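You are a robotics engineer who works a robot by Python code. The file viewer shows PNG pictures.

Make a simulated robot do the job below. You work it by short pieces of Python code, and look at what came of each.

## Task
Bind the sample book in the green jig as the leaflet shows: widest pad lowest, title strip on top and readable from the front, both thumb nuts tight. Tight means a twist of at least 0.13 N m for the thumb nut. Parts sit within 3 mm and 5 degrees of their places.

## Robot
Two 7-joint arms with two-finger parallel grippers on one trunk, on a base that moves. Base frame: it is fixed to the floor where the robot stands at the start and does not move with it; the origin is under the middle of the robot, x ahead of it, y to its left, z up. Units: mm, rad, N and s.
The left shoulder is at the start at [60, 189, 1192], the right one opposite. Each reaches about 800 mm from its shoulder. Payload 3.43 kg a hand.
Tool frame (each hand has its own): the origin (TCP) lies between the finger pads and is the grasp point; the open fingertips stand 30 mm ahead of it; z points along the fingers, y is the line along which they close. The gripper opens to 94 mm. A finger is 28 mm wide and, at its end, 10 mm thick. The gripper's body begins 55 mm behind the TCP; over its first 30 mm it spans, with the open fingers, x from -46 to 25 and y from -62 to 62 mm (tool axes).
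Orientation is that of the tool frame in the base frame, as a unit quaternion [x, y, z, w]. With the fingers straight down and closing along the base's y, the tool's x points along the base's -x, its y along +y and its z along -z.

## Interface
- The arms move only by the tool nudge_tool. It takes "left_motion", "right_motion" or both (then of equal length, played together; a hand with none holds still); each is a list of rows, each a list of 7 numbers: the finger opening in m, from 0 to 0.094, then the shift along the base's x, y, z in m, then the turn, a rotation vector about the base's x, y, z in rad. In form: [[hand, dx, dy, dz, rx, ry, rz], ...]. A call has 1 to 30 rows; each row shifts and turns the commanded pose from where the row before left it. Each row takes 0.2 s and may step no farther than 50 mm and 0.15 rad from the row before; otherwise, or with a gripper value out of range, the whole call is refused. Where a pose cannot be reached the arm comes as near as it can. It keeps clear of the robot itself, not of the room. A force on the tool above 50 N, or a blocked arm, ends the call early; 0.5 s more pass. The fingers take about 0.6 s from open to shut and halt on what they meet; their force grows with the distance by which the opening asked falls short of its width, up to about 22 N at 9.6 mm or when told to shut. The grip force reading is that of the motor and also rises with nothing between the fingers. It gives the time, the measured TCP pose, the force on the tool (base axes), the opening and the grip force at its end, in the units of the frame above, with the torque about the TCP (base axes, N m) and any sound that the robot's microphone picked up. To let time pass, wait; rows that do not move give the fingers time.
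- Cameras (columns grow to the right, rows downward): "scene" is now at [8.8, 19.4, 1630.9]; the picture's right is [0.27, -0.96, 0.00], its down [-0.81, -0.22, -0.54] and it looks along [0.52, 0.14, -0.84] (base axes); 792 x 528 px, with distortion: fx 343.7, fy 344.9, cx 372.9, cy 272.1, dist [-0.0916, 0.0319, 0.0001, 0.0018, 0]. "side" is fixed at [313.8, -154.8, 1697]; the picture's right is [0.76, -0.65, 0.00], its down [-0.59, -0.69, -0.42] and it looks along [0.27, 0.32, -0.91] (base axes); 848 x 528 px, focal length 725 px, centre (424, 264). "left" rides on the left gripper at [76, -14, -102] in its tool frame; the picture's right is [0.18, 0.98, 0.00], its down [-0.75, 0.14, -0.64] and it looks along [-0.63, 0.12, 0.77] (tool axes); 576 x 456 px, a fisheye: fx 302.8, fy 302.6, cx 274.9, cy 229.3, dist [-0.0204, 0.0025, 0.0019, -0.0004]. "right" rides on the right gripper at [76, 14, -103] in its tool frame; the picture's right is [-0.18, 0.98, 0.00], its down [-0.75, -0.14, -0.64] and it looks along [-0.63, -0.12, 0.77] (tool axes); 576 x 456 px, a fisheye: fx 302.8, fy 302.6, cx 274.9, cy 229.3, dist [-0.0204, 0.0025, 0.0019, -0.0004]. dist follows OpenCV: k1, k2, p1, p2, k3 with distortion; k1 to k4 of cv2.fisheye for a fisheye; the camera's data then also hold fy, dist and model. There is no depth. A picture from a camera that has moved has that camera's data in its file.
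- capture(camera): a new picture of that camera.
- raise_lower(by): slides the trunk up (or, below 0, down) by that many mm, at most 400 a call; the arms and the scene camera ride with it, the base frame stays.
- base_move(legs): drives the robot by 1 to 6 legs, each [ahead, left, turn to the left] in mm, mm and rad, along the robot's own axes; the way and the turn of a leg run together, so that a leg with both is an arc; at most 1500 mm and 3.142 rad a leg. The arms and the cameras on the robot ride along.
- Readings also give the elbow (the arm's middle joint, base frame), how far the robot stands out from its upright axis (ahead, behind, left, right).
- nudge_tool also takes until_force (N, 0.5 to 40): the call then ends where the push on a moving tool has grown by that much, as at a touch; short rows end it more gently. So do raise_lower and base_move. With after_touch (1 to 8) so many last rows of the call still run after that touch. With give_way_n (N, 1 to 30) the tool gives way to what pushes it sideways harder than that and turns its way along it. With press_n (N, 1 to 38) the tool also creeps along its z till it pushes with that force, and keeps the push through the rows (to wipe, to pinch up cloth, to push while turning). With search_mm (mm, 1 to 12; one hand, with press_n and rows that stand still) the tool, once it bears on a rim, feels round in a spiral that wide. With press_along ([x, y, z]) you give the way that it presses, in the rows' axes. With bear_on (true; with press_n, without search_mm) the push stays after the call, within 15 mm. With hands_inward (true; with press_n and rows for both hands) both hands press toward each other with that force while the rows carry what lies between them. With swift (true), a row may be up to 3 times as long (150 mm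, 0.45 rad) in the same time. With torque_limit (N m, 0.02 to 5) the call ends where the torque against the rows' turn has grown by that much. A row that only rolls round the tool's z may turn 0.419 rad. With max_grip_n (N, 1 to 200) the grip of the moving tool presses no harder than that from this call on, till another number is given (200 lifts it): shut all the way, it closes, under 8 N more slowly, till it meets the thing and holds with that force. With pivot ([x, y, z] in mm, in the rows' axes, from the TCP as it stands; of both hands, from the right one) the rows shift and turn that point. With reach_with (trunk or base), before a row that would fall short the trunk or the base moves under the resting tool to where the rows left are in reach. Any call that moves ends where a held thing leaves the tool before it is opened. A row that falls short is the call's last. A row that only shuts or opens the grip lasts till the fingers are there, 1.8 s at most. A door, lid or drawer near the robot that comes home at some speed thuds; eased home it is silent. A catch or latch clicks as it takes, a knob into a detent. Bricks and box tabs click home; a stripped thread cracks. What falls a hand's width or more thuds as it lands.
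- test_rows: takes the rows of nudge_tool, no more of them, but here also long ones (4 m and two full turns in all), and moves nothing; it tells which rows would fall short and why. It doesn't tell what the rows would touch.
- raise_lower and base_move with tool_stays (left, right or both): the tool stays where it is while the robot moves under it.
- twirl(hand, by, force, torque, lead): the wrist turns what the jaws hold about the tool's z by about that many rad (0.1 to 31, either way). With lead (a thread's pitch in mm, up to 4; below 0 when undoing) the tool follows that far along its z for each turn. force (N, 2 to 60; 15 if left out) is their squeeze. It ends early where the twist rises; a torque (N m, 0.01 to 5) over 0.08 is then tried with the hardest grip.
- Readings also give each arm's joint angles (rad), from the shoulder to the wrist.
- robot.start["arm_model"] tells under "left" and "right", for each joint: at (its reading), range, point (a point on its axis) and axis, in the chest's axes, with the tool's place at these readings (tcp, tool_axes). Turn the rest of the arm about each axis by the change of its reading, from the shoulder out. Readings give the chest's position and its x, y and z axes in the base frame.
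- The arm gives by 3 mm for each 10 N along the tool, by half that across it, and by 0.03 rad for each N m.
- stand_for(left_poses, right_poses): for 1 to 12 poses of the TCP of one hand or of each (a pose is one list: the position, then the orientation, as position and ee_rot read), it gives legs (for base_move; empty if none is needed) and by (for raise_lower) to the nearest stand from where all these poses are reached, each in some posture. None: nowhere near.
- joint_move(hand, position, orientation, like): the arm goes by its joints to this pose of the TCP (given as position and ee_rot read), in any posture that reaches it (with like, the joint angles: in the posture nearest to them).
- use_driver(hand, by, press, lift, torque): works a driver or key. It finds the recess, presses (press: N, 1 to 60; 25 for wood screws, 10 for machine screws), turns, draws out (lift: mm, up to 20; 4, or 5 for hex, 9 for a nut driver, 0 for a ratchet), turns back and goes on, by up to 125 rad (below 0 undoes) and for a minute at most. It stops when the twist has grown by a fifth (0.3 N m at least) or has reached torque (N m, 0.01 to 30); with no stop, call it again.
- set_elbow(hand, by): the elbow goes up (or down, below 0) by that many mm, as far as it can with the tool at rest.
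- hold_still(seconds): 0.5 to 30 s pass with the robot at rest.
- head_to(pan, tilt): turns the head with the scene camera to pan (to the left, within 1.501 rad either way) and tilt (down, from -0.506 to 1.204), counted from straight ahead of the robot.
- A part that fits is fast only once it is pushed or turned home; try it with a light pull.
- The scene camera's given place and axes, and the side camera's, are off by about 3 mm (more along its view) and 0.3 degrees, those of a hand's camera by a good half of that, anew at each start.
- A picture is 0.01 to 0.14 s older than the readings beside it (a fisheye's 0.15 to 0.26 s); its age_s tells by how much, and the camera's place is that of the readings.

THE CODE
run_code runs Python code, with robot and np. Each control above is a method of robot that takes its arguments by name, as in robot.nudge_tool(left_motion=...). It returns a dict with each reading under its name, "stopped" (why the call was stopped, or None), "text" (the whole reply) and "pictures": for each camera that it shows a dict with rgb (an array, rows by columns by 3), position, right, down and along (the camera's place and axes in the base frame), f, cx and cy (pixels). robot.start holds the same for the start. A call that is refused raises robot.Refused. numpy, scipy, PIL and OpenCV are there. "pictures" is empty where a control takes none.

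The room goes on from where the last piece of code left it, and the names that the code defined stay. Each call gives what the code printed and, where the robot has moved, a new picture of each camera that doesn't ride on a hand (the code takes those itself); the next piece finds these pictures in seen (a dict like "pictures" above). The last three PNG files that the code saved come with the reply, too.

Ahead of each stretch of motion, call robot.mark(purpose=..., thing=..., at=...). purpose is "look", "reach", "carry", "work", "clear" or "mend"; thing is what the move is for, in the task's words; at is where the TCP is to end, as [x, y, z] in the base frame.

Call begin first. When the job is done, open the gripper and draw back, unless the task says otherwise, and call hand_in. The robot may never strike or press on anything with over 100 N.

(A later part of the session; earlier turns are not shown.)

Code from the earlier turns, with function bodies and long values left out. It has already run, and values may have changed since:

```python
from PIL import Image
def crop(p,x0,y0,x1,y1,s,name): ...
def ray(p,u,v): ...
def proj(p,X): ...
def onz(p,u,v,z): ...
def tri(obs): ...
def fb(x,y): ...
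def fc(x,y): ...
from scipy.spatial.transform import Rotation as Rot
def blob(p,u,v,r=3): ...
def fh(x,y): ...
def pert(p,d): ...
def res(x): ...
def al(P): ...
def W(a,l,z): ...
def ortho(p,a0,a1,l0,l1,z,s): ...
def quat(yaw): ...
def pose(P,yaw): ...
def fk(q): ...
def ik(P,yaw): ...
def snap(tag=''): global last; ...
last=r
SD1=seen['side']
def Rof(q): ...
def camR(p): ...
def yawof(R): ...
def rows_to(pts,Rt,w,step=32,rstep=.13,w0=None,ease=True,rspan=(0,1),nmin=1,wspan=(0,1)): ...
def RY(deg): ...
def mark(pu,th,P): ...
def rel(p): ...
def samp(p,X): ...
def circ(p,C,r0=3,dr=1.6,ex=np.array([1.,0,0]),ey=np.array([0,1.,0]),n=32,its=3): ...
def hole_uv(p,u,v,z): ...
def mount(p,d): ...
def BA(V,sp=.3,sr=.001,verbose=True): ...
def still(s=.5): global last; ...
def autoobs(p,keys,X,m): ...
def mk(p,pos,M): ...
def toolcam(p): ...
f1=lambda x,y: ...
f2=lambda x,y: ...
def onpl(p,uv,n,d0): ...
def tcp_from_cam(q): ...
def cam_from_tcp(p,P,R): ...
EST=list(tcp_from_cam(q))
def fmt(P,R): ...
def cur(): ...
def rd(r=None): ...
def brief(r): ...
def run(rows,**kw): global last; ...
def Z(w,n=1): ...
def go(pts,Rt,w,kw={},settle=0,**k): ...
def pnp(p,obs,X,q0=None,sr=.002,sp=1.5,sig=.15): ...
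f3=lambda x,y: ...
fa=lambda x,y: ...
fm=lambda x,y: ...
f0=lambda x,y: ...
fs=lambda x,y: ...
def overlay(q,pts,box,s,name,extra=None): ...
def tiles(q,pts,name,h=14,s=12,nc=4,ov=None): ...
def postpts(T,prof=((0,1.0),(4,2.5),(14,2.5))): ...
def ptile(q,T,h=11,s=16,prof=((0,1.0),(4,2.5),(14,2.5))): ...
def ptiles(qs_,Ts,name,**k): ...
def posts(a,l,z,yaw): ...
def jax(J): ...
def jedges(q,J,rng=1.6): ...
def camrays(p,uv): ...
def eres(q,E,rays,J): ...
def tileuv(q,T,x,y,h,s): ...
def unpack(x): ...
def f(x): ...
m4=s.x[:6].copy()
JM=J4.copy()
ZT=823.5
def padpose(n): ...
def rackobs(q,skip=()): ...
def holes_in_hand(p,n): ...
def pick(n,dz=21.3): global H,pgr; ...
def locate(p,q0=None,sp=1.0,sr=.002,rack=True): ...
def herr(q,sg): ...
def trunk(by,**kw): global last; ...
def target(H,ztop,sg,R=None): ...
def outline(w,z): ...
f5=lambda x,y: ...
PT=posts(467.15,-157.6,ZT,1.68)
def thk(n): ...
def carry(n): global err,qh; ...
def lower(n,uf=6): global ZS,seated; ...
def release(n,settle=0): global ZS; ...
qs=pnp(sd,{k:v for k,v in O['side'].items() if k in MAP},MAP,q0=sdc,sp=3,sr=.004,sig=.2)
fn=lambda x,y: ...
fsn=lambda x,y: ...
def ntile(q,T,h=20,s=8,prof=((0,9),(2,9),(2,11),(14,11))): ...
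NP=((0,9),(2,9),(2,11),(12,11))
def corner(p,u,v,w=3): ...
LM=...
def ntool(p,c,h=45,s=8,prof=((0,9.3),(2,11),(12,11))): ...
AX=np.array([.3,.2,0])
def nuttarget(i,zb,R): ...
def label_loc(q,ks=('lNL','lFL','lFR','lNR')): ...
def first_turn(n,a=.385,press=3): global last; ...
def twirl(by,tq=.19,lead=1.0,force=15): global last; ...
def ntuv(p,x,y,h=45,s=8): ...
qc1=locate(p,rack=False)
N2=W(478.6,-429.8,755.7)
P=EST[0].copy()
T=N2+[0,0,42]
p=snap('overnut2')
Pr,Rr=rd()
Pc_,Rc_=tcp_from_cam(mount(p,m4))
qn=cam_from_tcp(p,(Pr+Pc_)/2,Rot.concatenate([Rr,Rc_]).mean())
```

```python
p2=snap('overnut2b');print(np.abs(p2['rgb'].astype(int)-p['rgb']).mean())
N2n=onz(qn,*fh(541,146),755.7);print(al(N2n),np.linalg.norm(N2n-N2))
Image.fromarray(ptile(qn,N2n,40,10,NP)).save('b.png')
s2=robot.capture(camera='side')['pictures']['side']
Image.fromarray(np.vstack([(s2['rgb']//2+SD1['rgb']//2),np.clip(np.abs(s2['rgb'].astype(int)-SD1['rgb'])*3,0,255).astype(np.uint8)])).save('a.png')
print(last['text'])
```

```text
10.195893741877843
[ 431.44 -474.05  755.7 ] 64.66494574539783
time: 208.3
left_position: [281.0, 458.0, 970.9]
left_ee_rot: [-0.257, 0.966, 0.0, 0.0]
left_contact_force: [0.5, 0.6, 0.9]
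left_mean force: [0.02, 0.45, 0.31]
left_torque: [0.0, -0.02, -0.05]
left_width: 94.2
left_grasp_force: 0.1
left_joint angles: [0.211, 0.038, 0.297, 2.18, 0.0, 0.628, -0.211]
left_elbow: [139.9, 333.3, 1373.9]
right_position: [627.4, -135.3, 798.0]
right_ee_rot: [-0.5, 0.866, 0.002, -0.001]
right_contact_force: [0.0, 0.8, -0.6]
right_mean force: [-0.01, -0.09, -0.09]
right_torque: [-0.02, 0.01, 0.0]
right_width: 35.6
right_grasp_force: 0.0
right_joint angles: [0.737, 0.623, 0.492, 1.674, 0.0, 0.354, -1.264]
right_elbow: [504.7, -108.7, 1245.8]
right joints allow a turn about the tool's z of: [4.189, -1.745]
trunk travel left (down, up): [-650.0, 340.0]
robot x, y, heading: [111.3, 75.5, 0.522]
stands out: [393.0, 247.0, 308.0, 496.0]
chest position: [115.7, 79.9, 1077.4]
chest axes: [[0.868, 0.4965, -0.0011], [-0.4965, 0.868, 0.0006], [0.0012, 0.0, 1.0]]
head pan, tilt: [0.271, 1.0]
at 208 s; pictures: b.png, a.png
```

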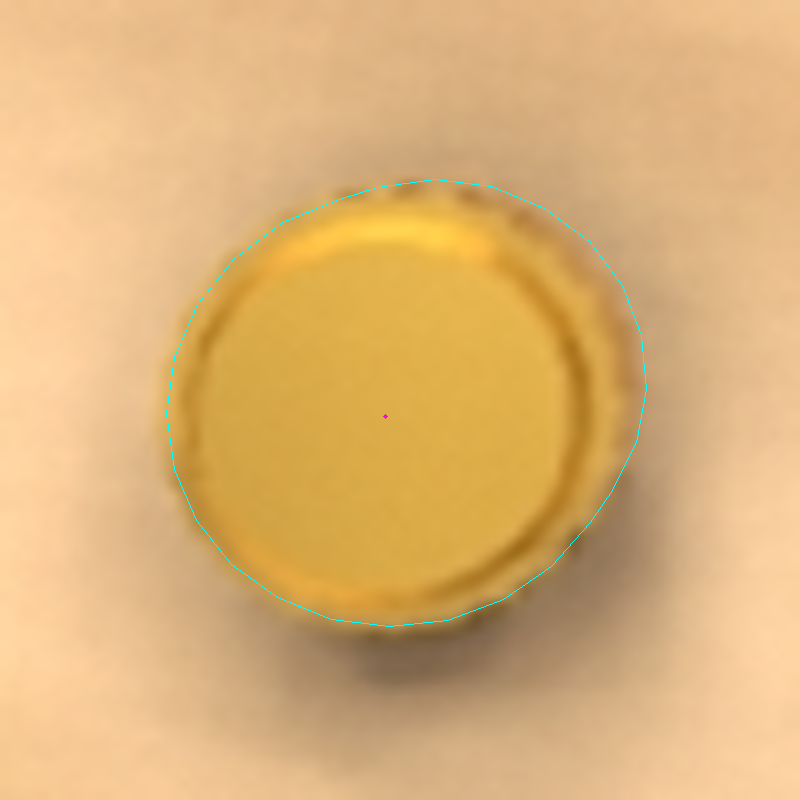

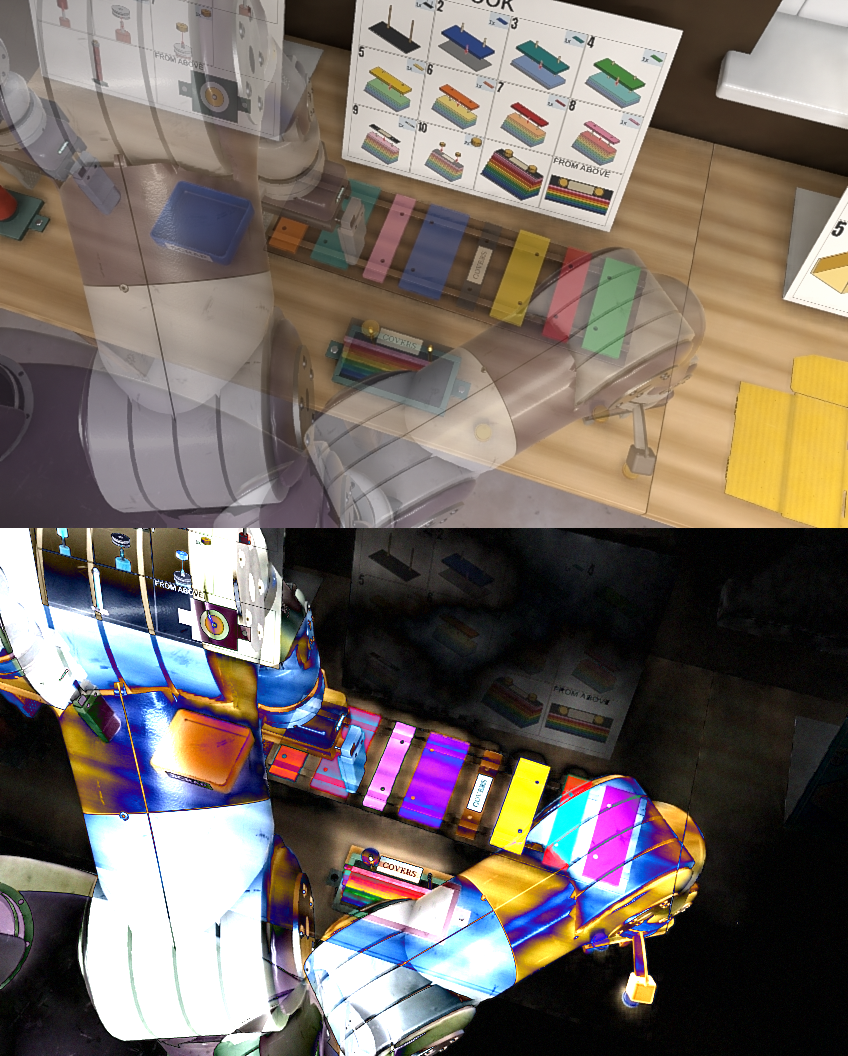

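```python
N2=N2n;EST[0]=tcp_from_cam(qn)[0];R=RY(45);G=N2+[0,0,18]-R.apply(AX)
mark('reach','thumb nut',G)
go([G+[0,0,19]],R,36,step=22,settle=2)
p=snap('overnut2c');Pr,Rr=rd();Pc_,Rc_=tcp_from_cam(mount(p,m4));qn=cam_from_tcp(p,(Pr+Pc_+EST[0])/3,Rot.concatenate([Rr,Rc_]).mean());print(fmt(*tcp_from_cam(qn)))
crop(p,0,0,576,330,2.5,'a.png');Image.fromarray(ptile(qn,N2,40,10,NP)).save('b.png')
```

```text
t 210.5 READ al [ 432.32 -473.31  794.4 ] yaw 45.14 tilt [-0.02  0.11] | EST al [ 431.8  -473.97  792.7 ] yaw 45.00 tilt [ 0. -0.] 
   F [-0.5, -0.2, 0.2] T [0.01, 0.02, 0.0] w 35.6 g 0.1 stop None []
al [ 432.31 -473.9   793.57] yaw 45.12 tilt [0.05 0.11]
at 210 s; pictures: scene, side, a.png, b.png
```

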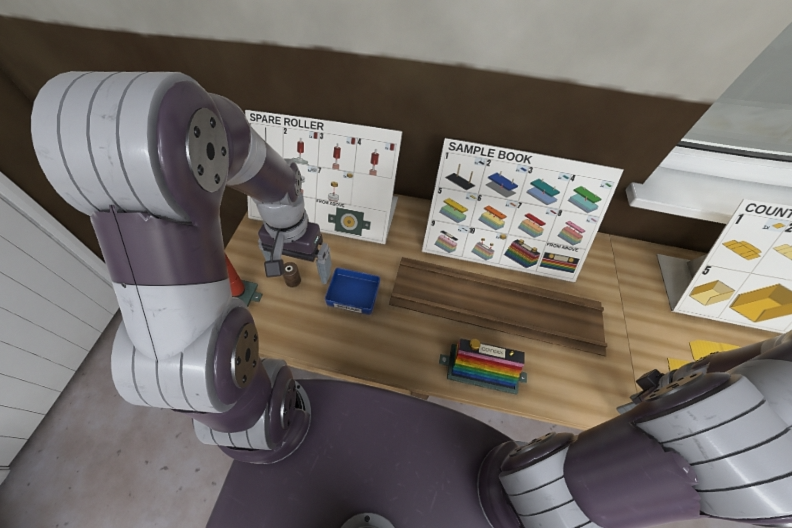

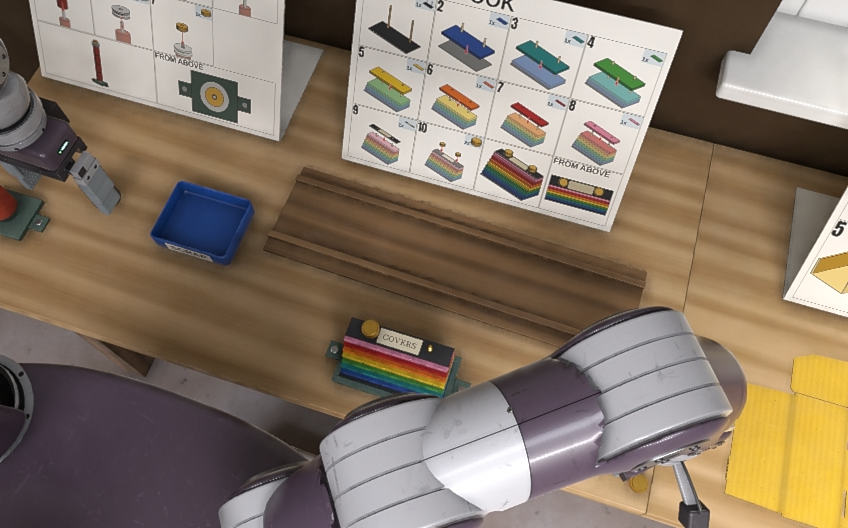

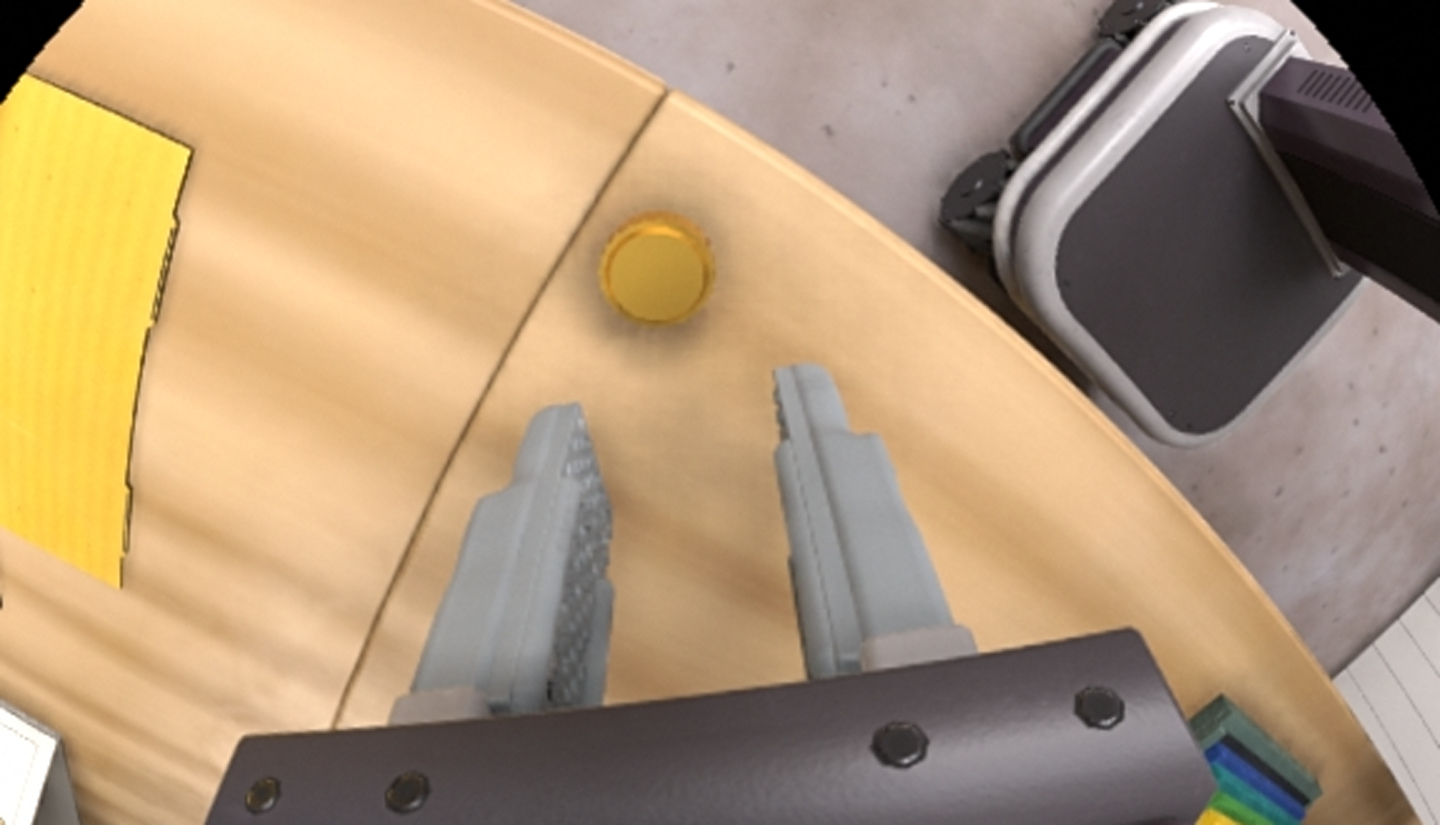

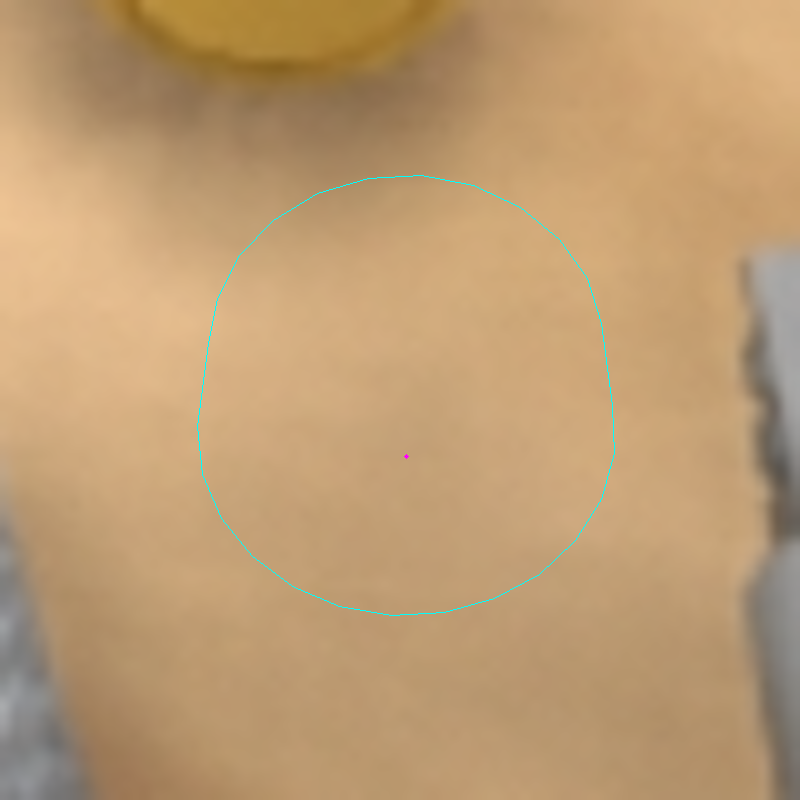

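```python
N3=onz(qn,*fh(657,278),755.7);print('hand',al(N3))
print('side now',proj(qs,N3),'earlier',proj(qs,N2))
Image.fromarray(np.hstack([overlay(dict(qs,rgb=x['rgb']),[N2,N3],(605,445,665,505),10,None) for x in(s2,seen['side'])])).save('a.png')
p3=snap('overnut2d');Image.fromarray(np.hstack([ptile(qn,N3,35,8,NP),ptile(dict(qn,rgb=p3['rgb']),N3,35,8,NP)])).save('b.png');print(p3['age_s'],seen['side']['age_s'])
```

```text
hand [ 409.29 -496.56  755.7 ]
side now [[637.98 481.96]] earlier [[624.42 458.89]]
0.249 0.1
at 210 s; pictures: a.png, b.png
```

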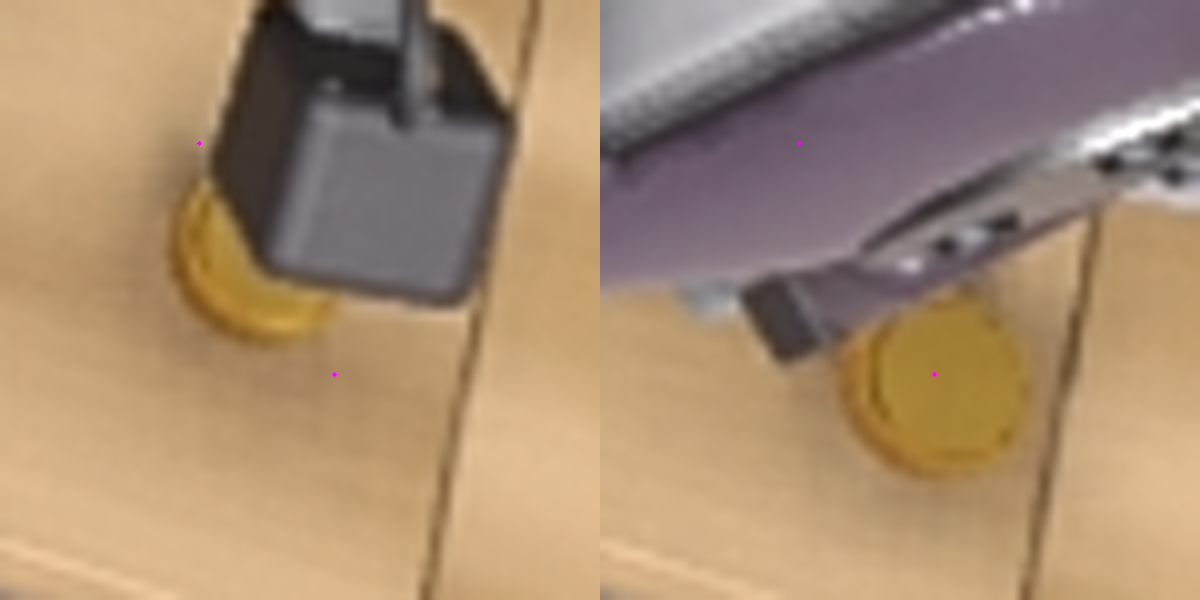

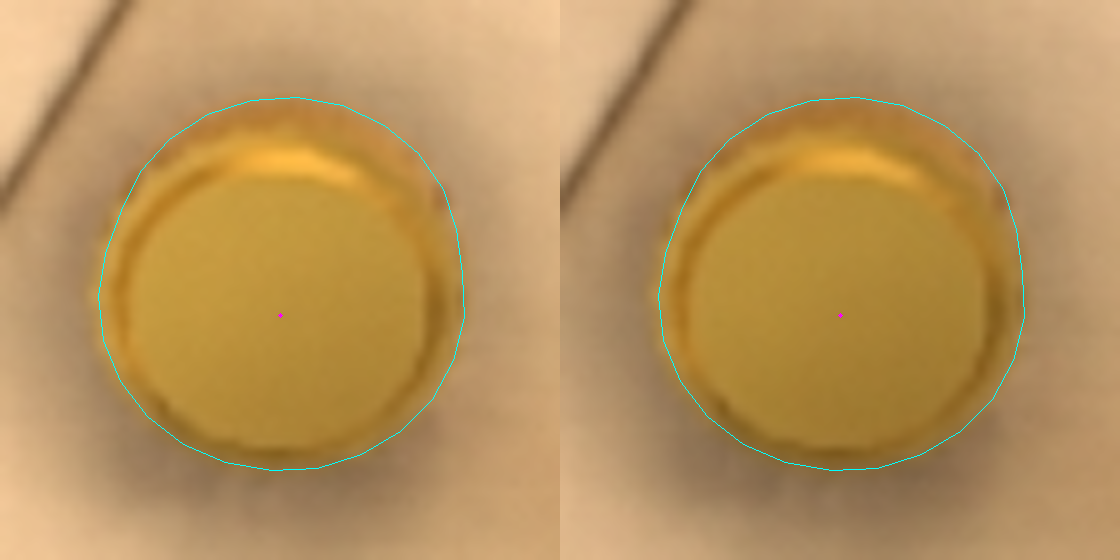

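```python
N2=N3;EST[0]=tcp_from_cam(qn)[0];R=RY(50);G=N2+[0,0,18.2]-R.apply(AX)
mark('reach','thumb nut',G)
go([G+[0,0,13],G],R,36,step=14,settle=2)
p=snap('atnut2');crop(p,0,0,576,330,2.5,'a.png');Image.fromarray(ntool(p,[.3,.2,18.2],s=8)).save('b.png')
```

```text
t 211.8 READ al [ 410.52 -496.32  773.6 ] yaw 50.11 tilt [0.07 0.25] | EST al [ 409.64 -496.46  773.9 ] yaw 50.00 tilt [-0.  0.] 
   F [0.1, -0.4, -0.1] T [-0.03, 0.03, 0.04] w 35.6 g 0.0 stop None []
at 212 s; pictures: scene, side, a.png, b.png
```

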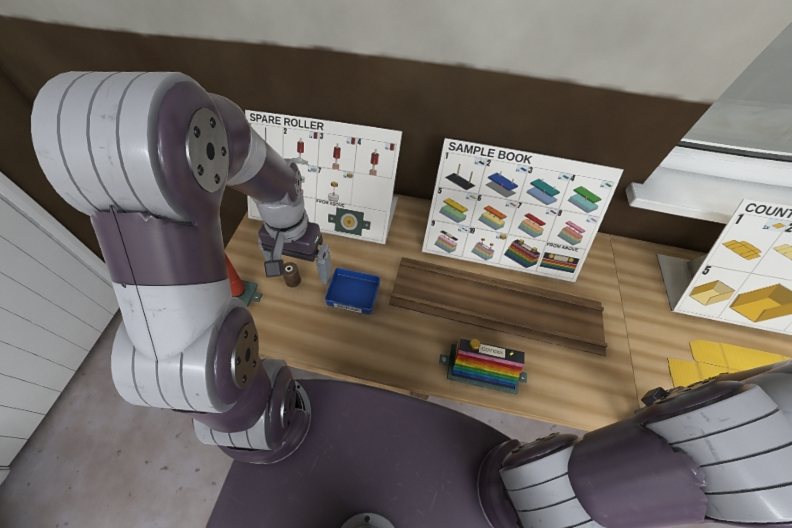

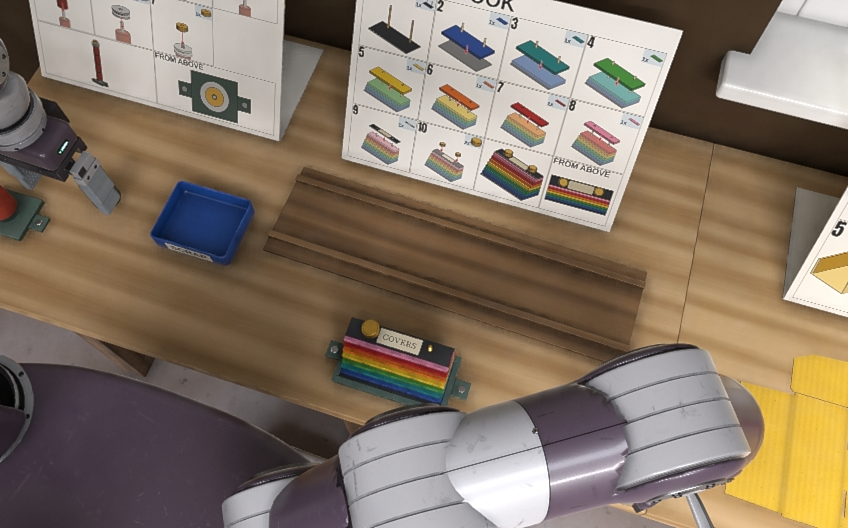

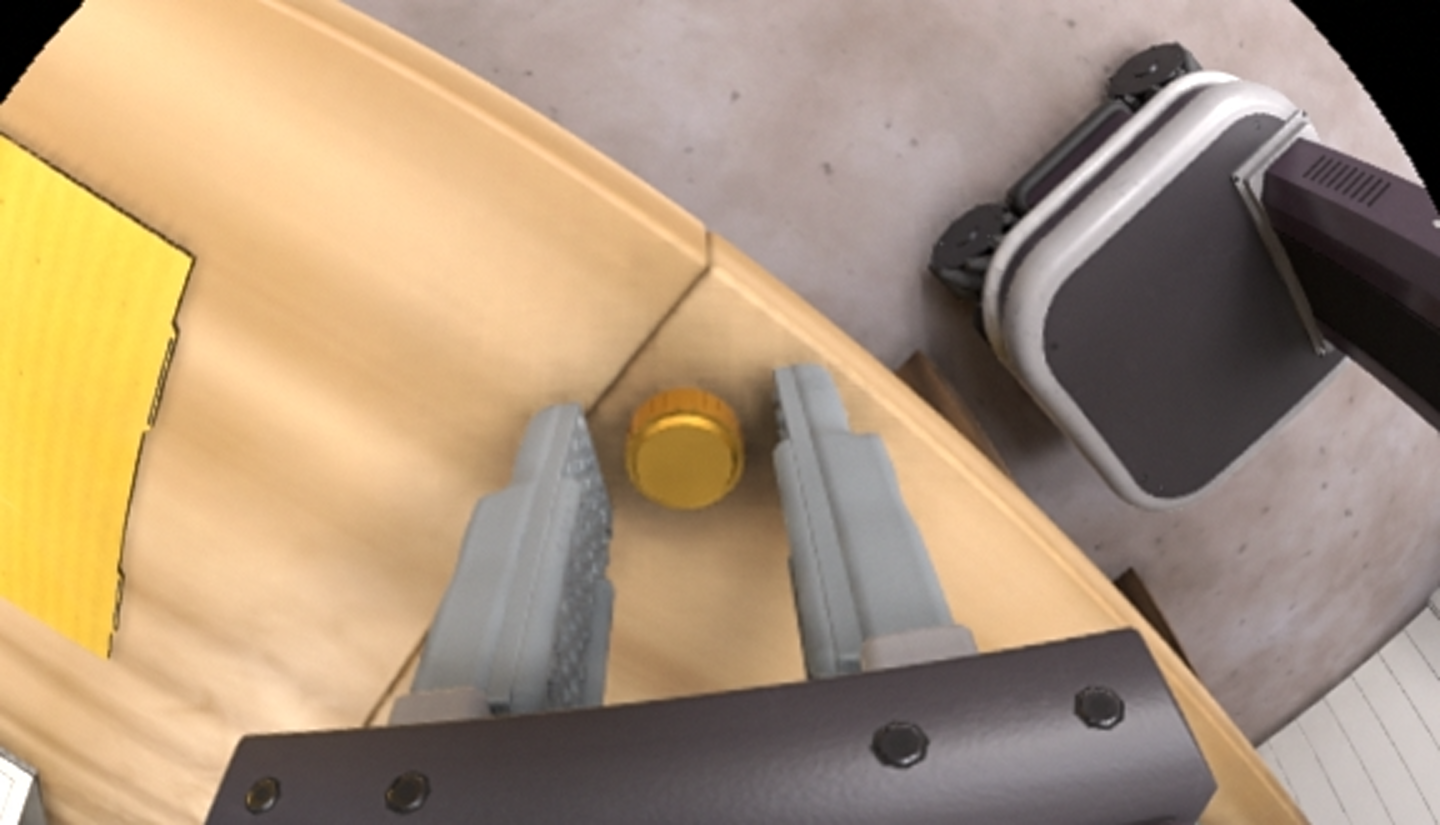

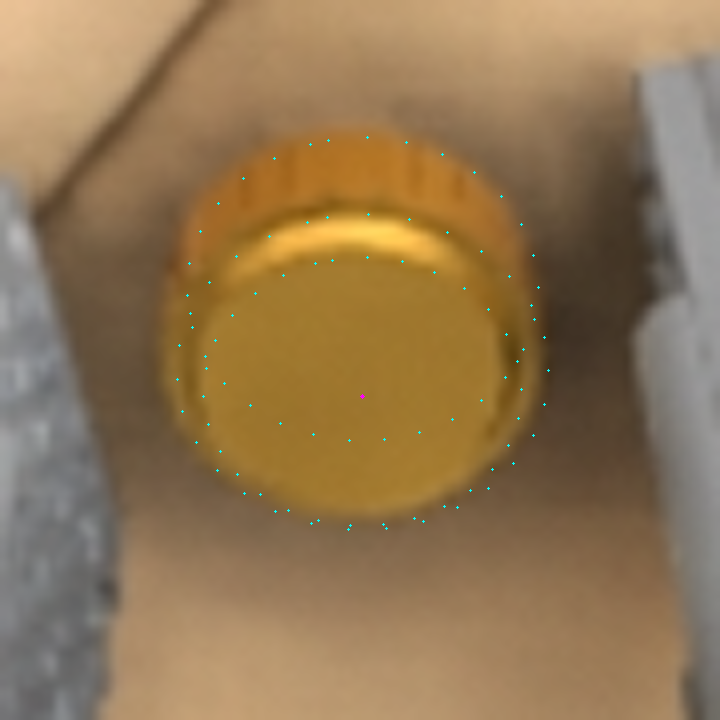

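```python
c=EST[1].apply([.5,0,0])/1000
run([[0.,float(c[0]),float(c[1]),0,0,0,0]]+Z(0,3))
pn2=snap('gripnut2');assert 18<last['right_width']<23
EST[0]=(EST[0]+rd()[0]+tcp_from_cam(mount(pn2,m4))[0])/3
NC=np.array([.5,.1,30.0]);R=RY(92);T=nuttarget(1,ZT+4,R);P=EST[0].copy()
mark('carry','thumb nut',nuttarget(1,ZT-6,R))
go([P+[0,0,45],np.r_[(P+.45*(T-P))[:2],872],np.r_[T[:2],872],T],R,0,step=36,rstep=.145,rspan=(.12,.9),settle=2)
p=snap('hovernut2');qh=locate(p,rack=False);crop(p,0,0,576,330,2.5,'a.png')
Image.fromarray(np.hstack([ntool(pn2,NC-[0,0,12],s=8),ntool(p,NC-[0,0,12],s=8)])).save('b.png');print(last['right_joint angles'])
Pa,Ra=tcp_from_cam(qh);print('post-nut',al(PT[1]-Pa-Ra.apply(NC)))
o,U,Vv=jax(JM);LM['oFR']=o+U*JM[3]+Vv*JM[6]
tiles(qh,[LM[k] for k in('lNL','lFL','tNR','tFR','oNR','oFR','oNL','iNR')],'c.png',nc=4,s=10);
```

```text
t 213.0 READ al [ 409.52 -496.67  773.4 ] yaw 50.59 tilt [-0.17  0.32] | EST al [ 409.32 -496.84  773.9 ] yaw 50.00 tilt [-0.  0.] 
   F [-0.4, 0.3, -0.9] T [0.01, 0.01, 0.01] w 20.8 g 22.1 stop None []
t 216.3 READ al [ 469.03 -197.47  856.4 ] yaw 92.35 tilt [-0.34  0.33] | EST al [ 468.41 -197.08  857.5 ] yaw 92.00 tilt [ 0. -0.] 
   F [-0.3, -0.1, 0.4] T [0.0, -0.01, 0.0] w 20.8 g 21.9 stop None []
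locate edges [ 6 60  0  0] rms 0.12 [] rms 0.00 al [ 468.78 -196.9   858.72] yaw 92.34 tilt [-0.32  0.31]
[0.073, 0.22, 0.592, 2.091, 0.017, 0.244, -1.702]
post-nut [-0.21 -0.34 -5.21]
at 216 s; pictures: scene, side, a.png, b.png, c.png
```

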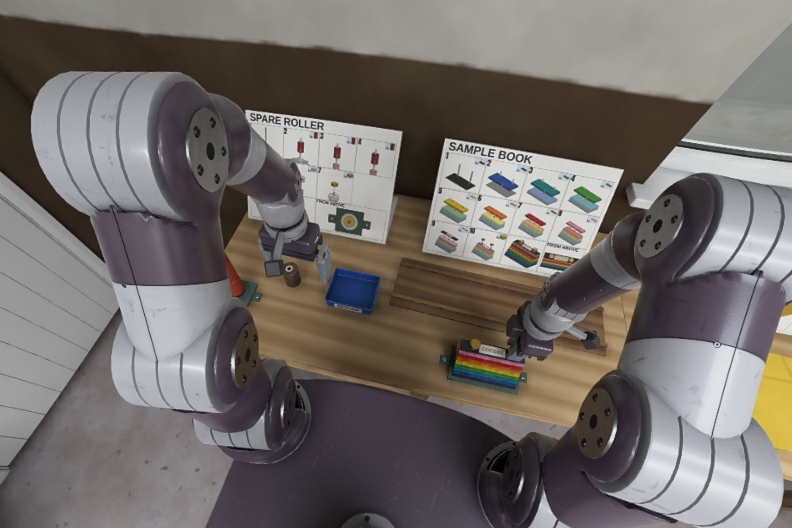

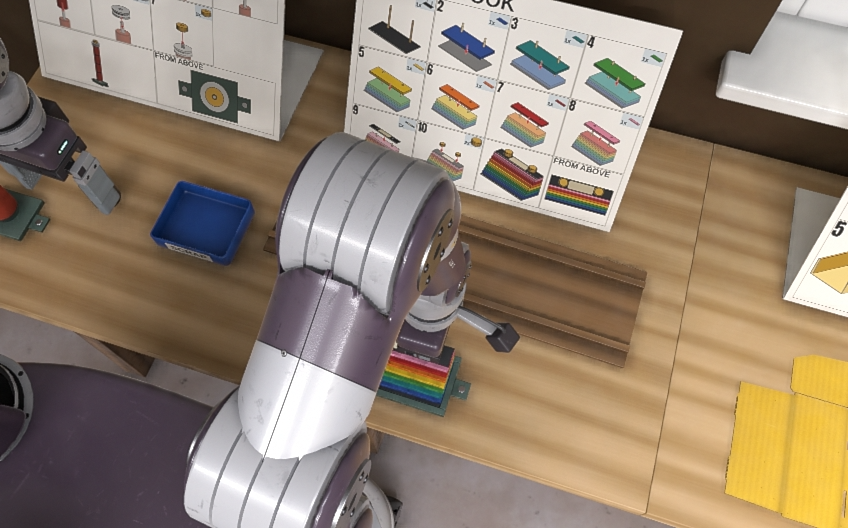

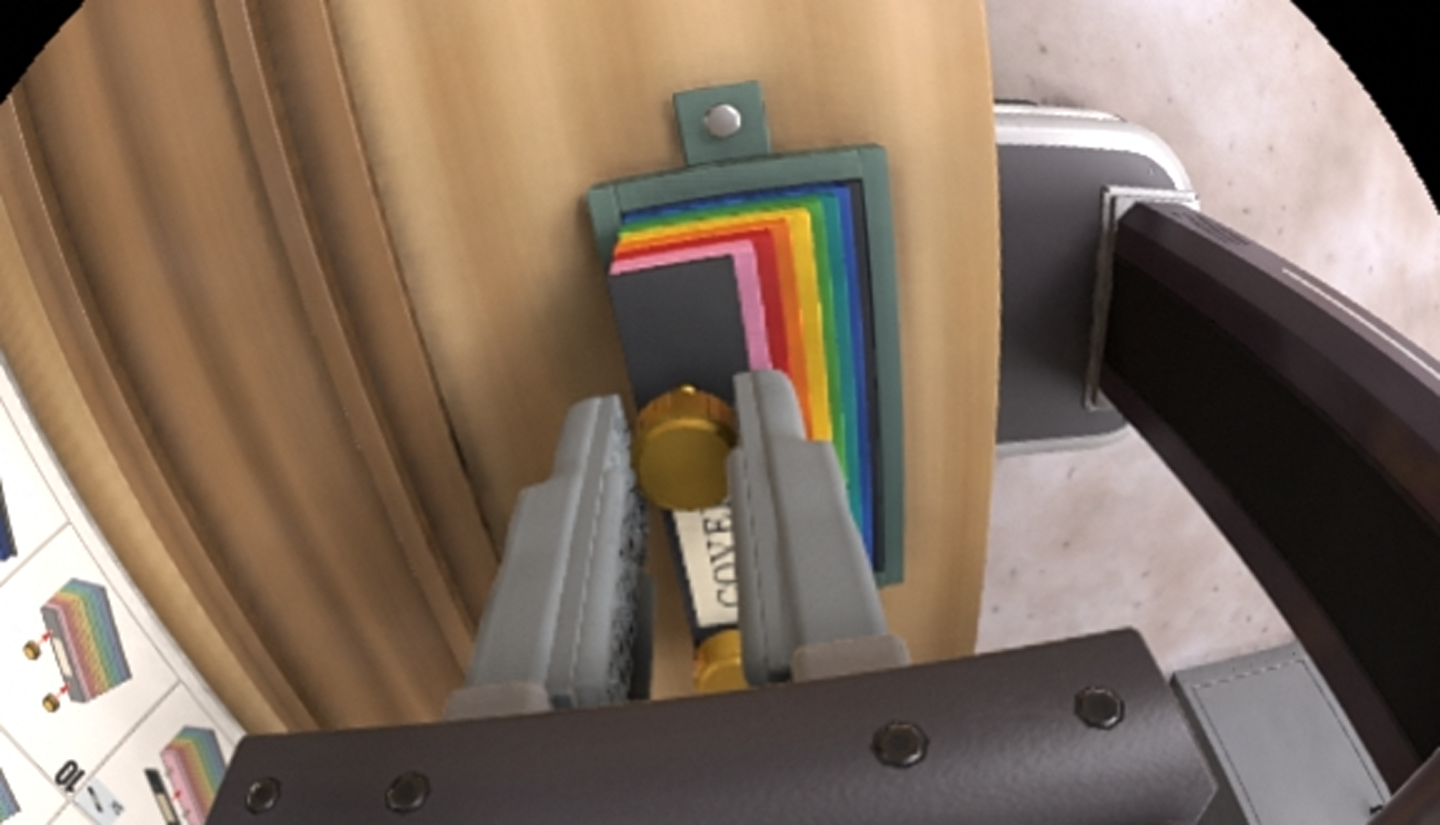

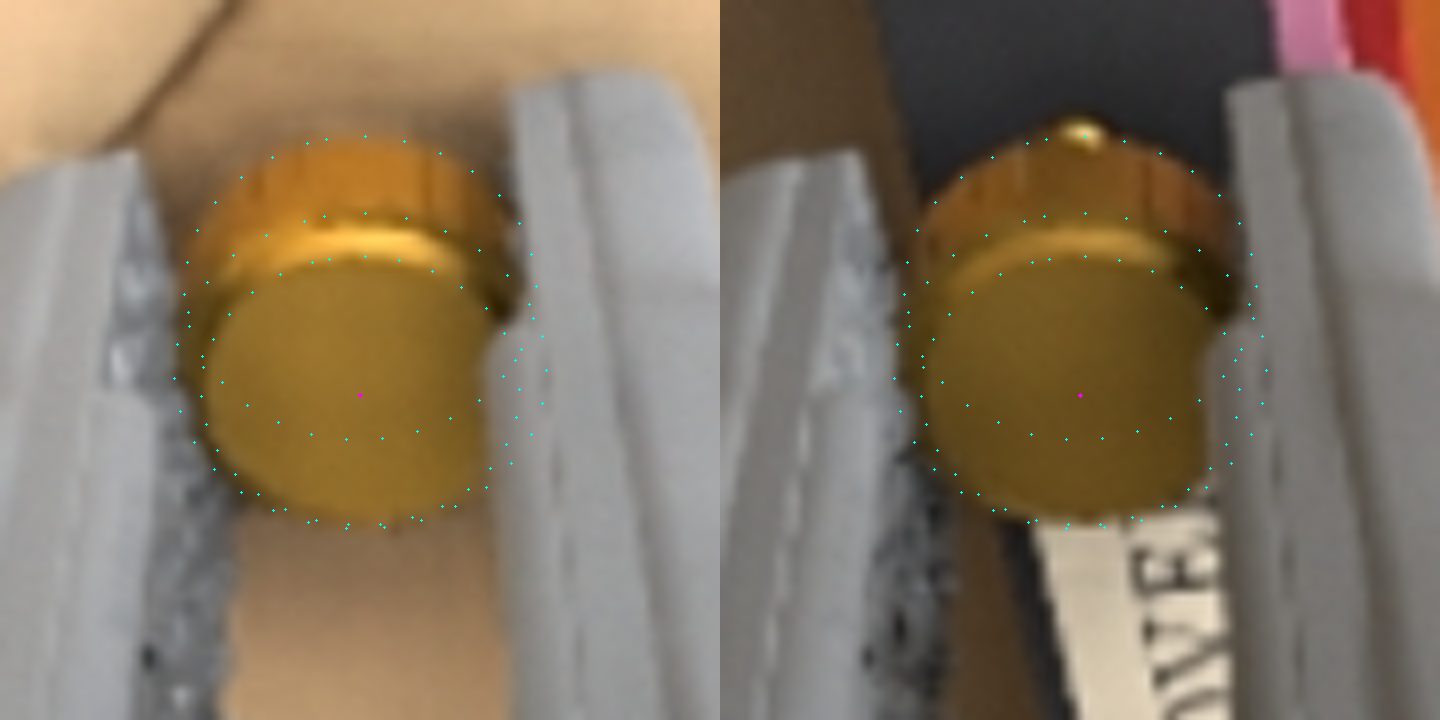

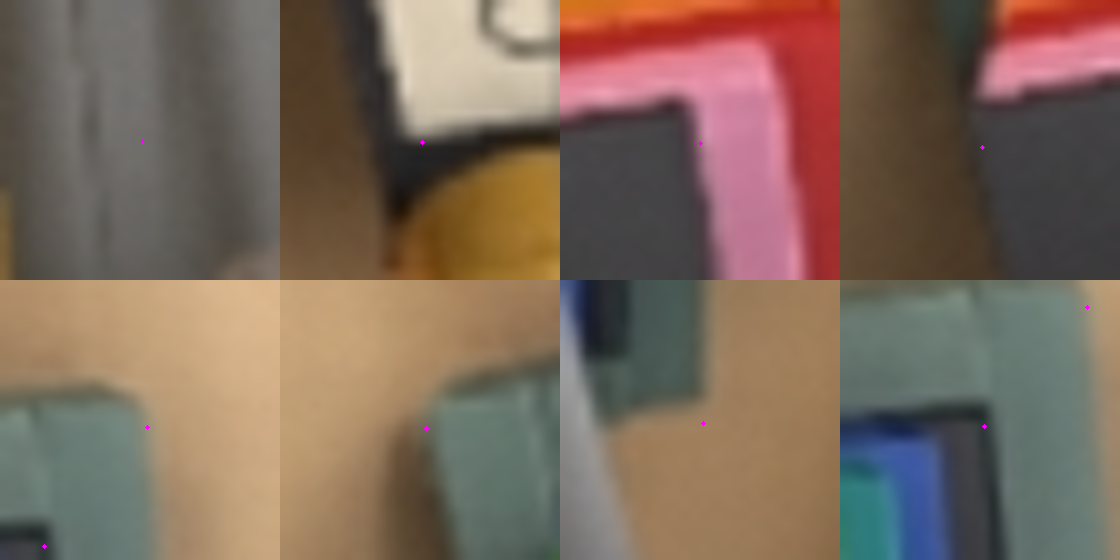

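```python
def tuv(q,X,x,y,h=14,s=10):
    u,v=np.round(proj(q,X)[0]).astype(int);return (u-h+(x%(2*h*s)+.5)/s-.5,v-h+(y%(2*h*s)+.5)/s-.5)
ob={k:tuv(qh,LM[k],*a) for k,a in dict(lFL=(406,139),tNR=(692,98),tFR=(976,103),oNR=(143,410),oFR=(432,408),oNL=(704,399),iNR=(985,406)).items()}
LM2=dict(LM);LM2['tNR']=W(454.3,-228.2,813);LM2['tFR']=W(480.1,-227.4,813)
Pr,Rr=rd();Pc_,Rc_=tcp_from_cam(mount(p,m4));print(fmt(Pc_,Rc_))
q=pnp(p,ob,LM2,q0=cam_from_tcp(p,(Pr+Pc_)/2,Rot.concatenate([Rr,Rc_]).mean()),sp=.8,sr=.0015,sig=.45)
Pa,Ra=tcp_from_cam(q);print('post-nut',al(PT[1]-Pa-Ra.apply(NC)))
for k in ob:print(k,proj(q,LM2[k])[0]-ob[k])
Image.fromarray(ptile(q,PT[1],20,16,((0,2.5),(10.5,2.5)))).save('a.png')
print('right post from last clear picture',al(onz(qc1,*fh(724,653),821.5)))
```

```text
al [ 470.33 -196.3   858.24] yaw 92.40 tilt [-0.22  0.3 ]
pnp n 7 rms 0.70 al [ 468.73 -195.61  858.7 ] yaw 92.41 tilt [-0.29  0.37]
post-nut [-0.18 -1.67 -5.2 ]
lFL [ 1.24 -1.2 ]
tNR [0.76 0.01]
tFR [-0.77  0.26]
oNR [ 0.37 -0.16]
oFR [-0.92  0.05]
oNL [-0.15  1.31]
iNR [-0.15  0.18]
right post from last clear picture [ 469.03 -196.69  821.5 ]
at 216 s; pictures: a.png
```

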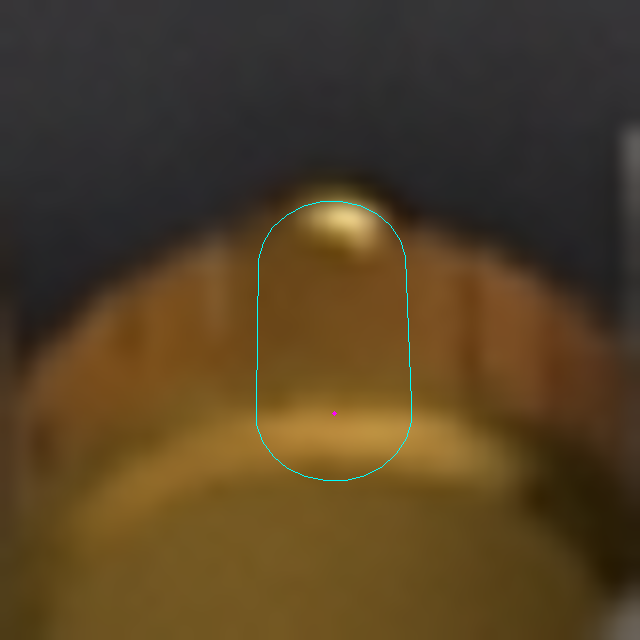

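```python
NC=np.array([.6,.1,30.0]);e=PT[1]-Pa-Ra.apply(NC);EST[0]=Pa.copy()
rows=[[0.,float(e[0]/1000),float(e[1]/1000),-.002,0,0,0]]+[[0.,0,0,-.0015,0,0,0]]*8
Pc=Pa+e;Rc=EST[1]
run(rows,until_force=3);EST[:]=[np.r_[Pc[:2],last['right_position'][2]],Rc]
p=snap('nut2on');crop(p,0,0,576,330,2.5,'a.png');print(fmt(*tcp_from_cam(mount(p,m4))))
Image.fromarray(ntool(p,NC-[0,0,12],s=8)).save('b.png')
```

```text
t 218.5 READ al [ 469.65 -196.79  846.4 ] yaw 92.35 tilt [-0.18  0.29] | EST al [ 469.65 -196.79  846.4 ] yaw 92.35 tilt [-0.18  0.29] 
   F [-0.4, 0.9, -1.1] T [0.06, 0.0, 0.0] w 20.5 g 22.1 stop stopped in row 9 (right hand): the force on the tool changed by as much as was asked; the commanded pose now lies on the row's line, as far along as the tool got ["stopped in row 9 (right hand): the force on the tool changed by as much as was asked; the commanded pose now lies on the row's line, as far along as the tool got"]
al [ 470.06 -196.99  847.47] yaw 92.51 tilt [-0.09  0.37]
at 219 s; pictures: scene, side, a.png, b.png
```

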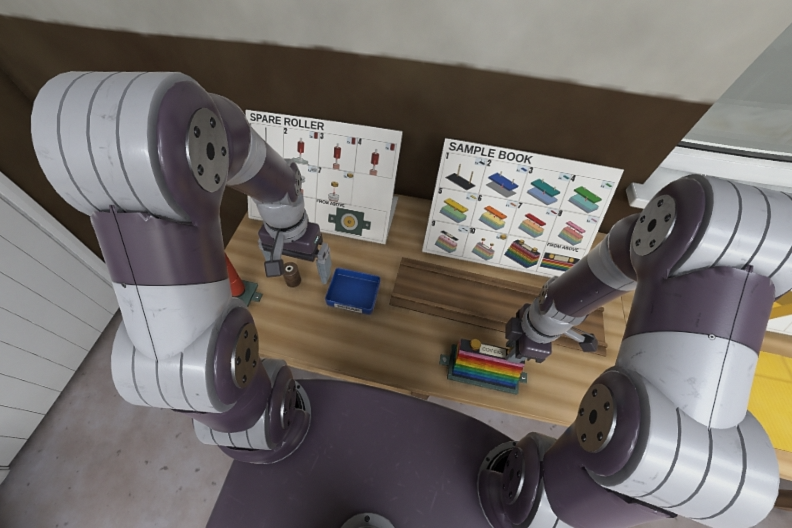

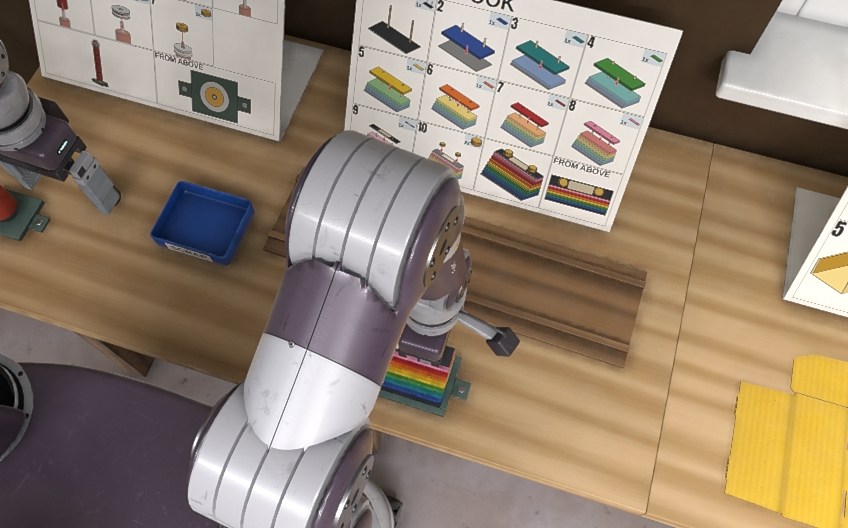

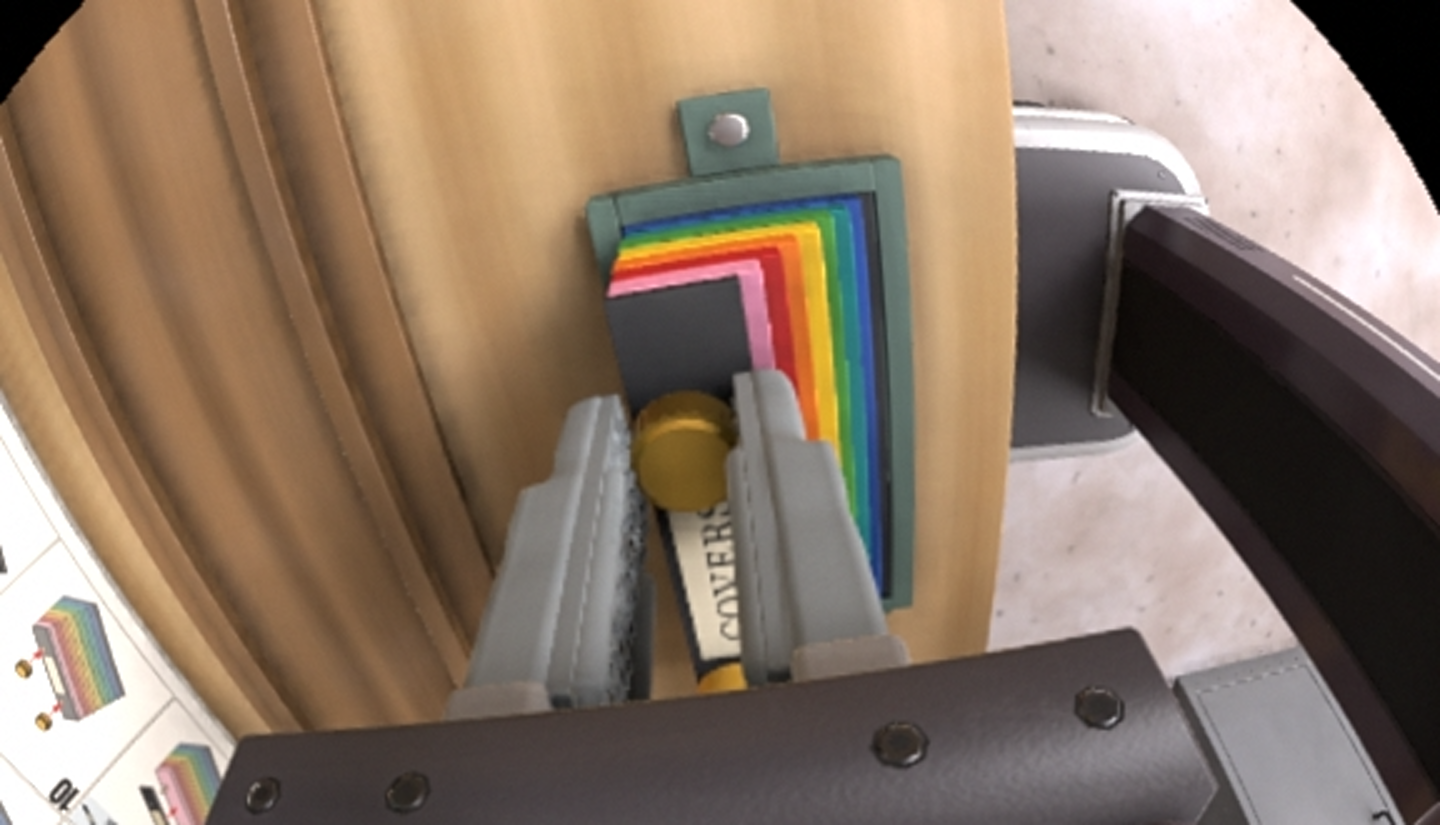

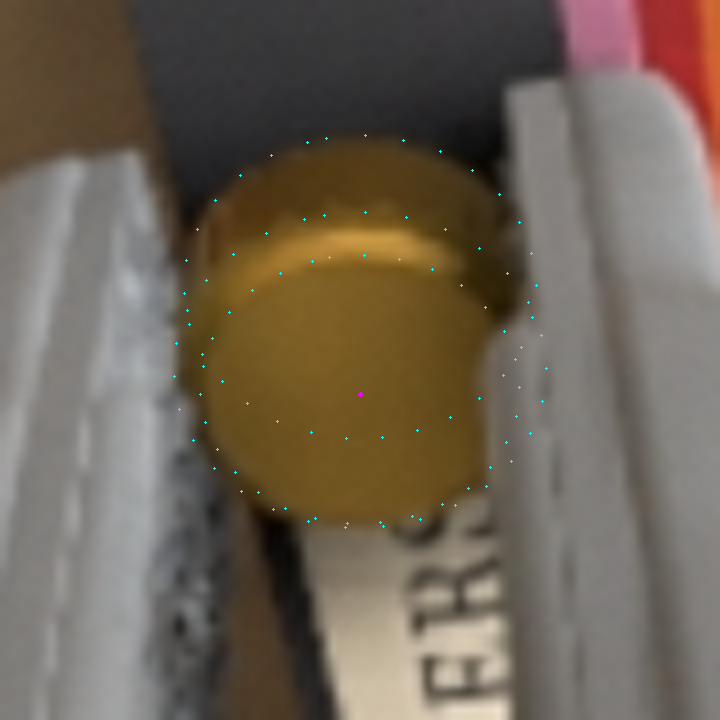

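```python
mark('work','thumb nut',np.r_[PT[1][:2],843])
NC=np.array([.4,.15,30.0])
first_turn(11,.41,2.5)
p=snap('nut2t1');crop(p,0,0,576,330,2.5,'a.png');print(fmt(*tcp_from_cam(mount(p,m4))),last.get('right_mean force'))
Image.fromarray(ntool(p,NC-[0,0,12],s=8)).save('b.png')
```

```text
t 221.3 READ al [ 469.37 -197.89  845.5 ] yaw -166.32 tilt [-0.36 -0.07] | EST al [ 469.37 -197.89  845.5 ] yaw -166.32 tilt [-0.36 -0.07] 
   F [-1.1, -0.2, 2.6] T [-0.02, 0.04, 0.02] w 19.9 g 21.9 stop None []
[0.079, 0.237, 0.628, 2.063, -0.005, 0.218, 2.831]
al [ 468.26 -198.36  846.7 ] yaw -166.13 tilt [-0.45 -0.03] [-0.98, -0.87, 2.05]
at 221 s; pictures: scene, side, a.png, b.png
```

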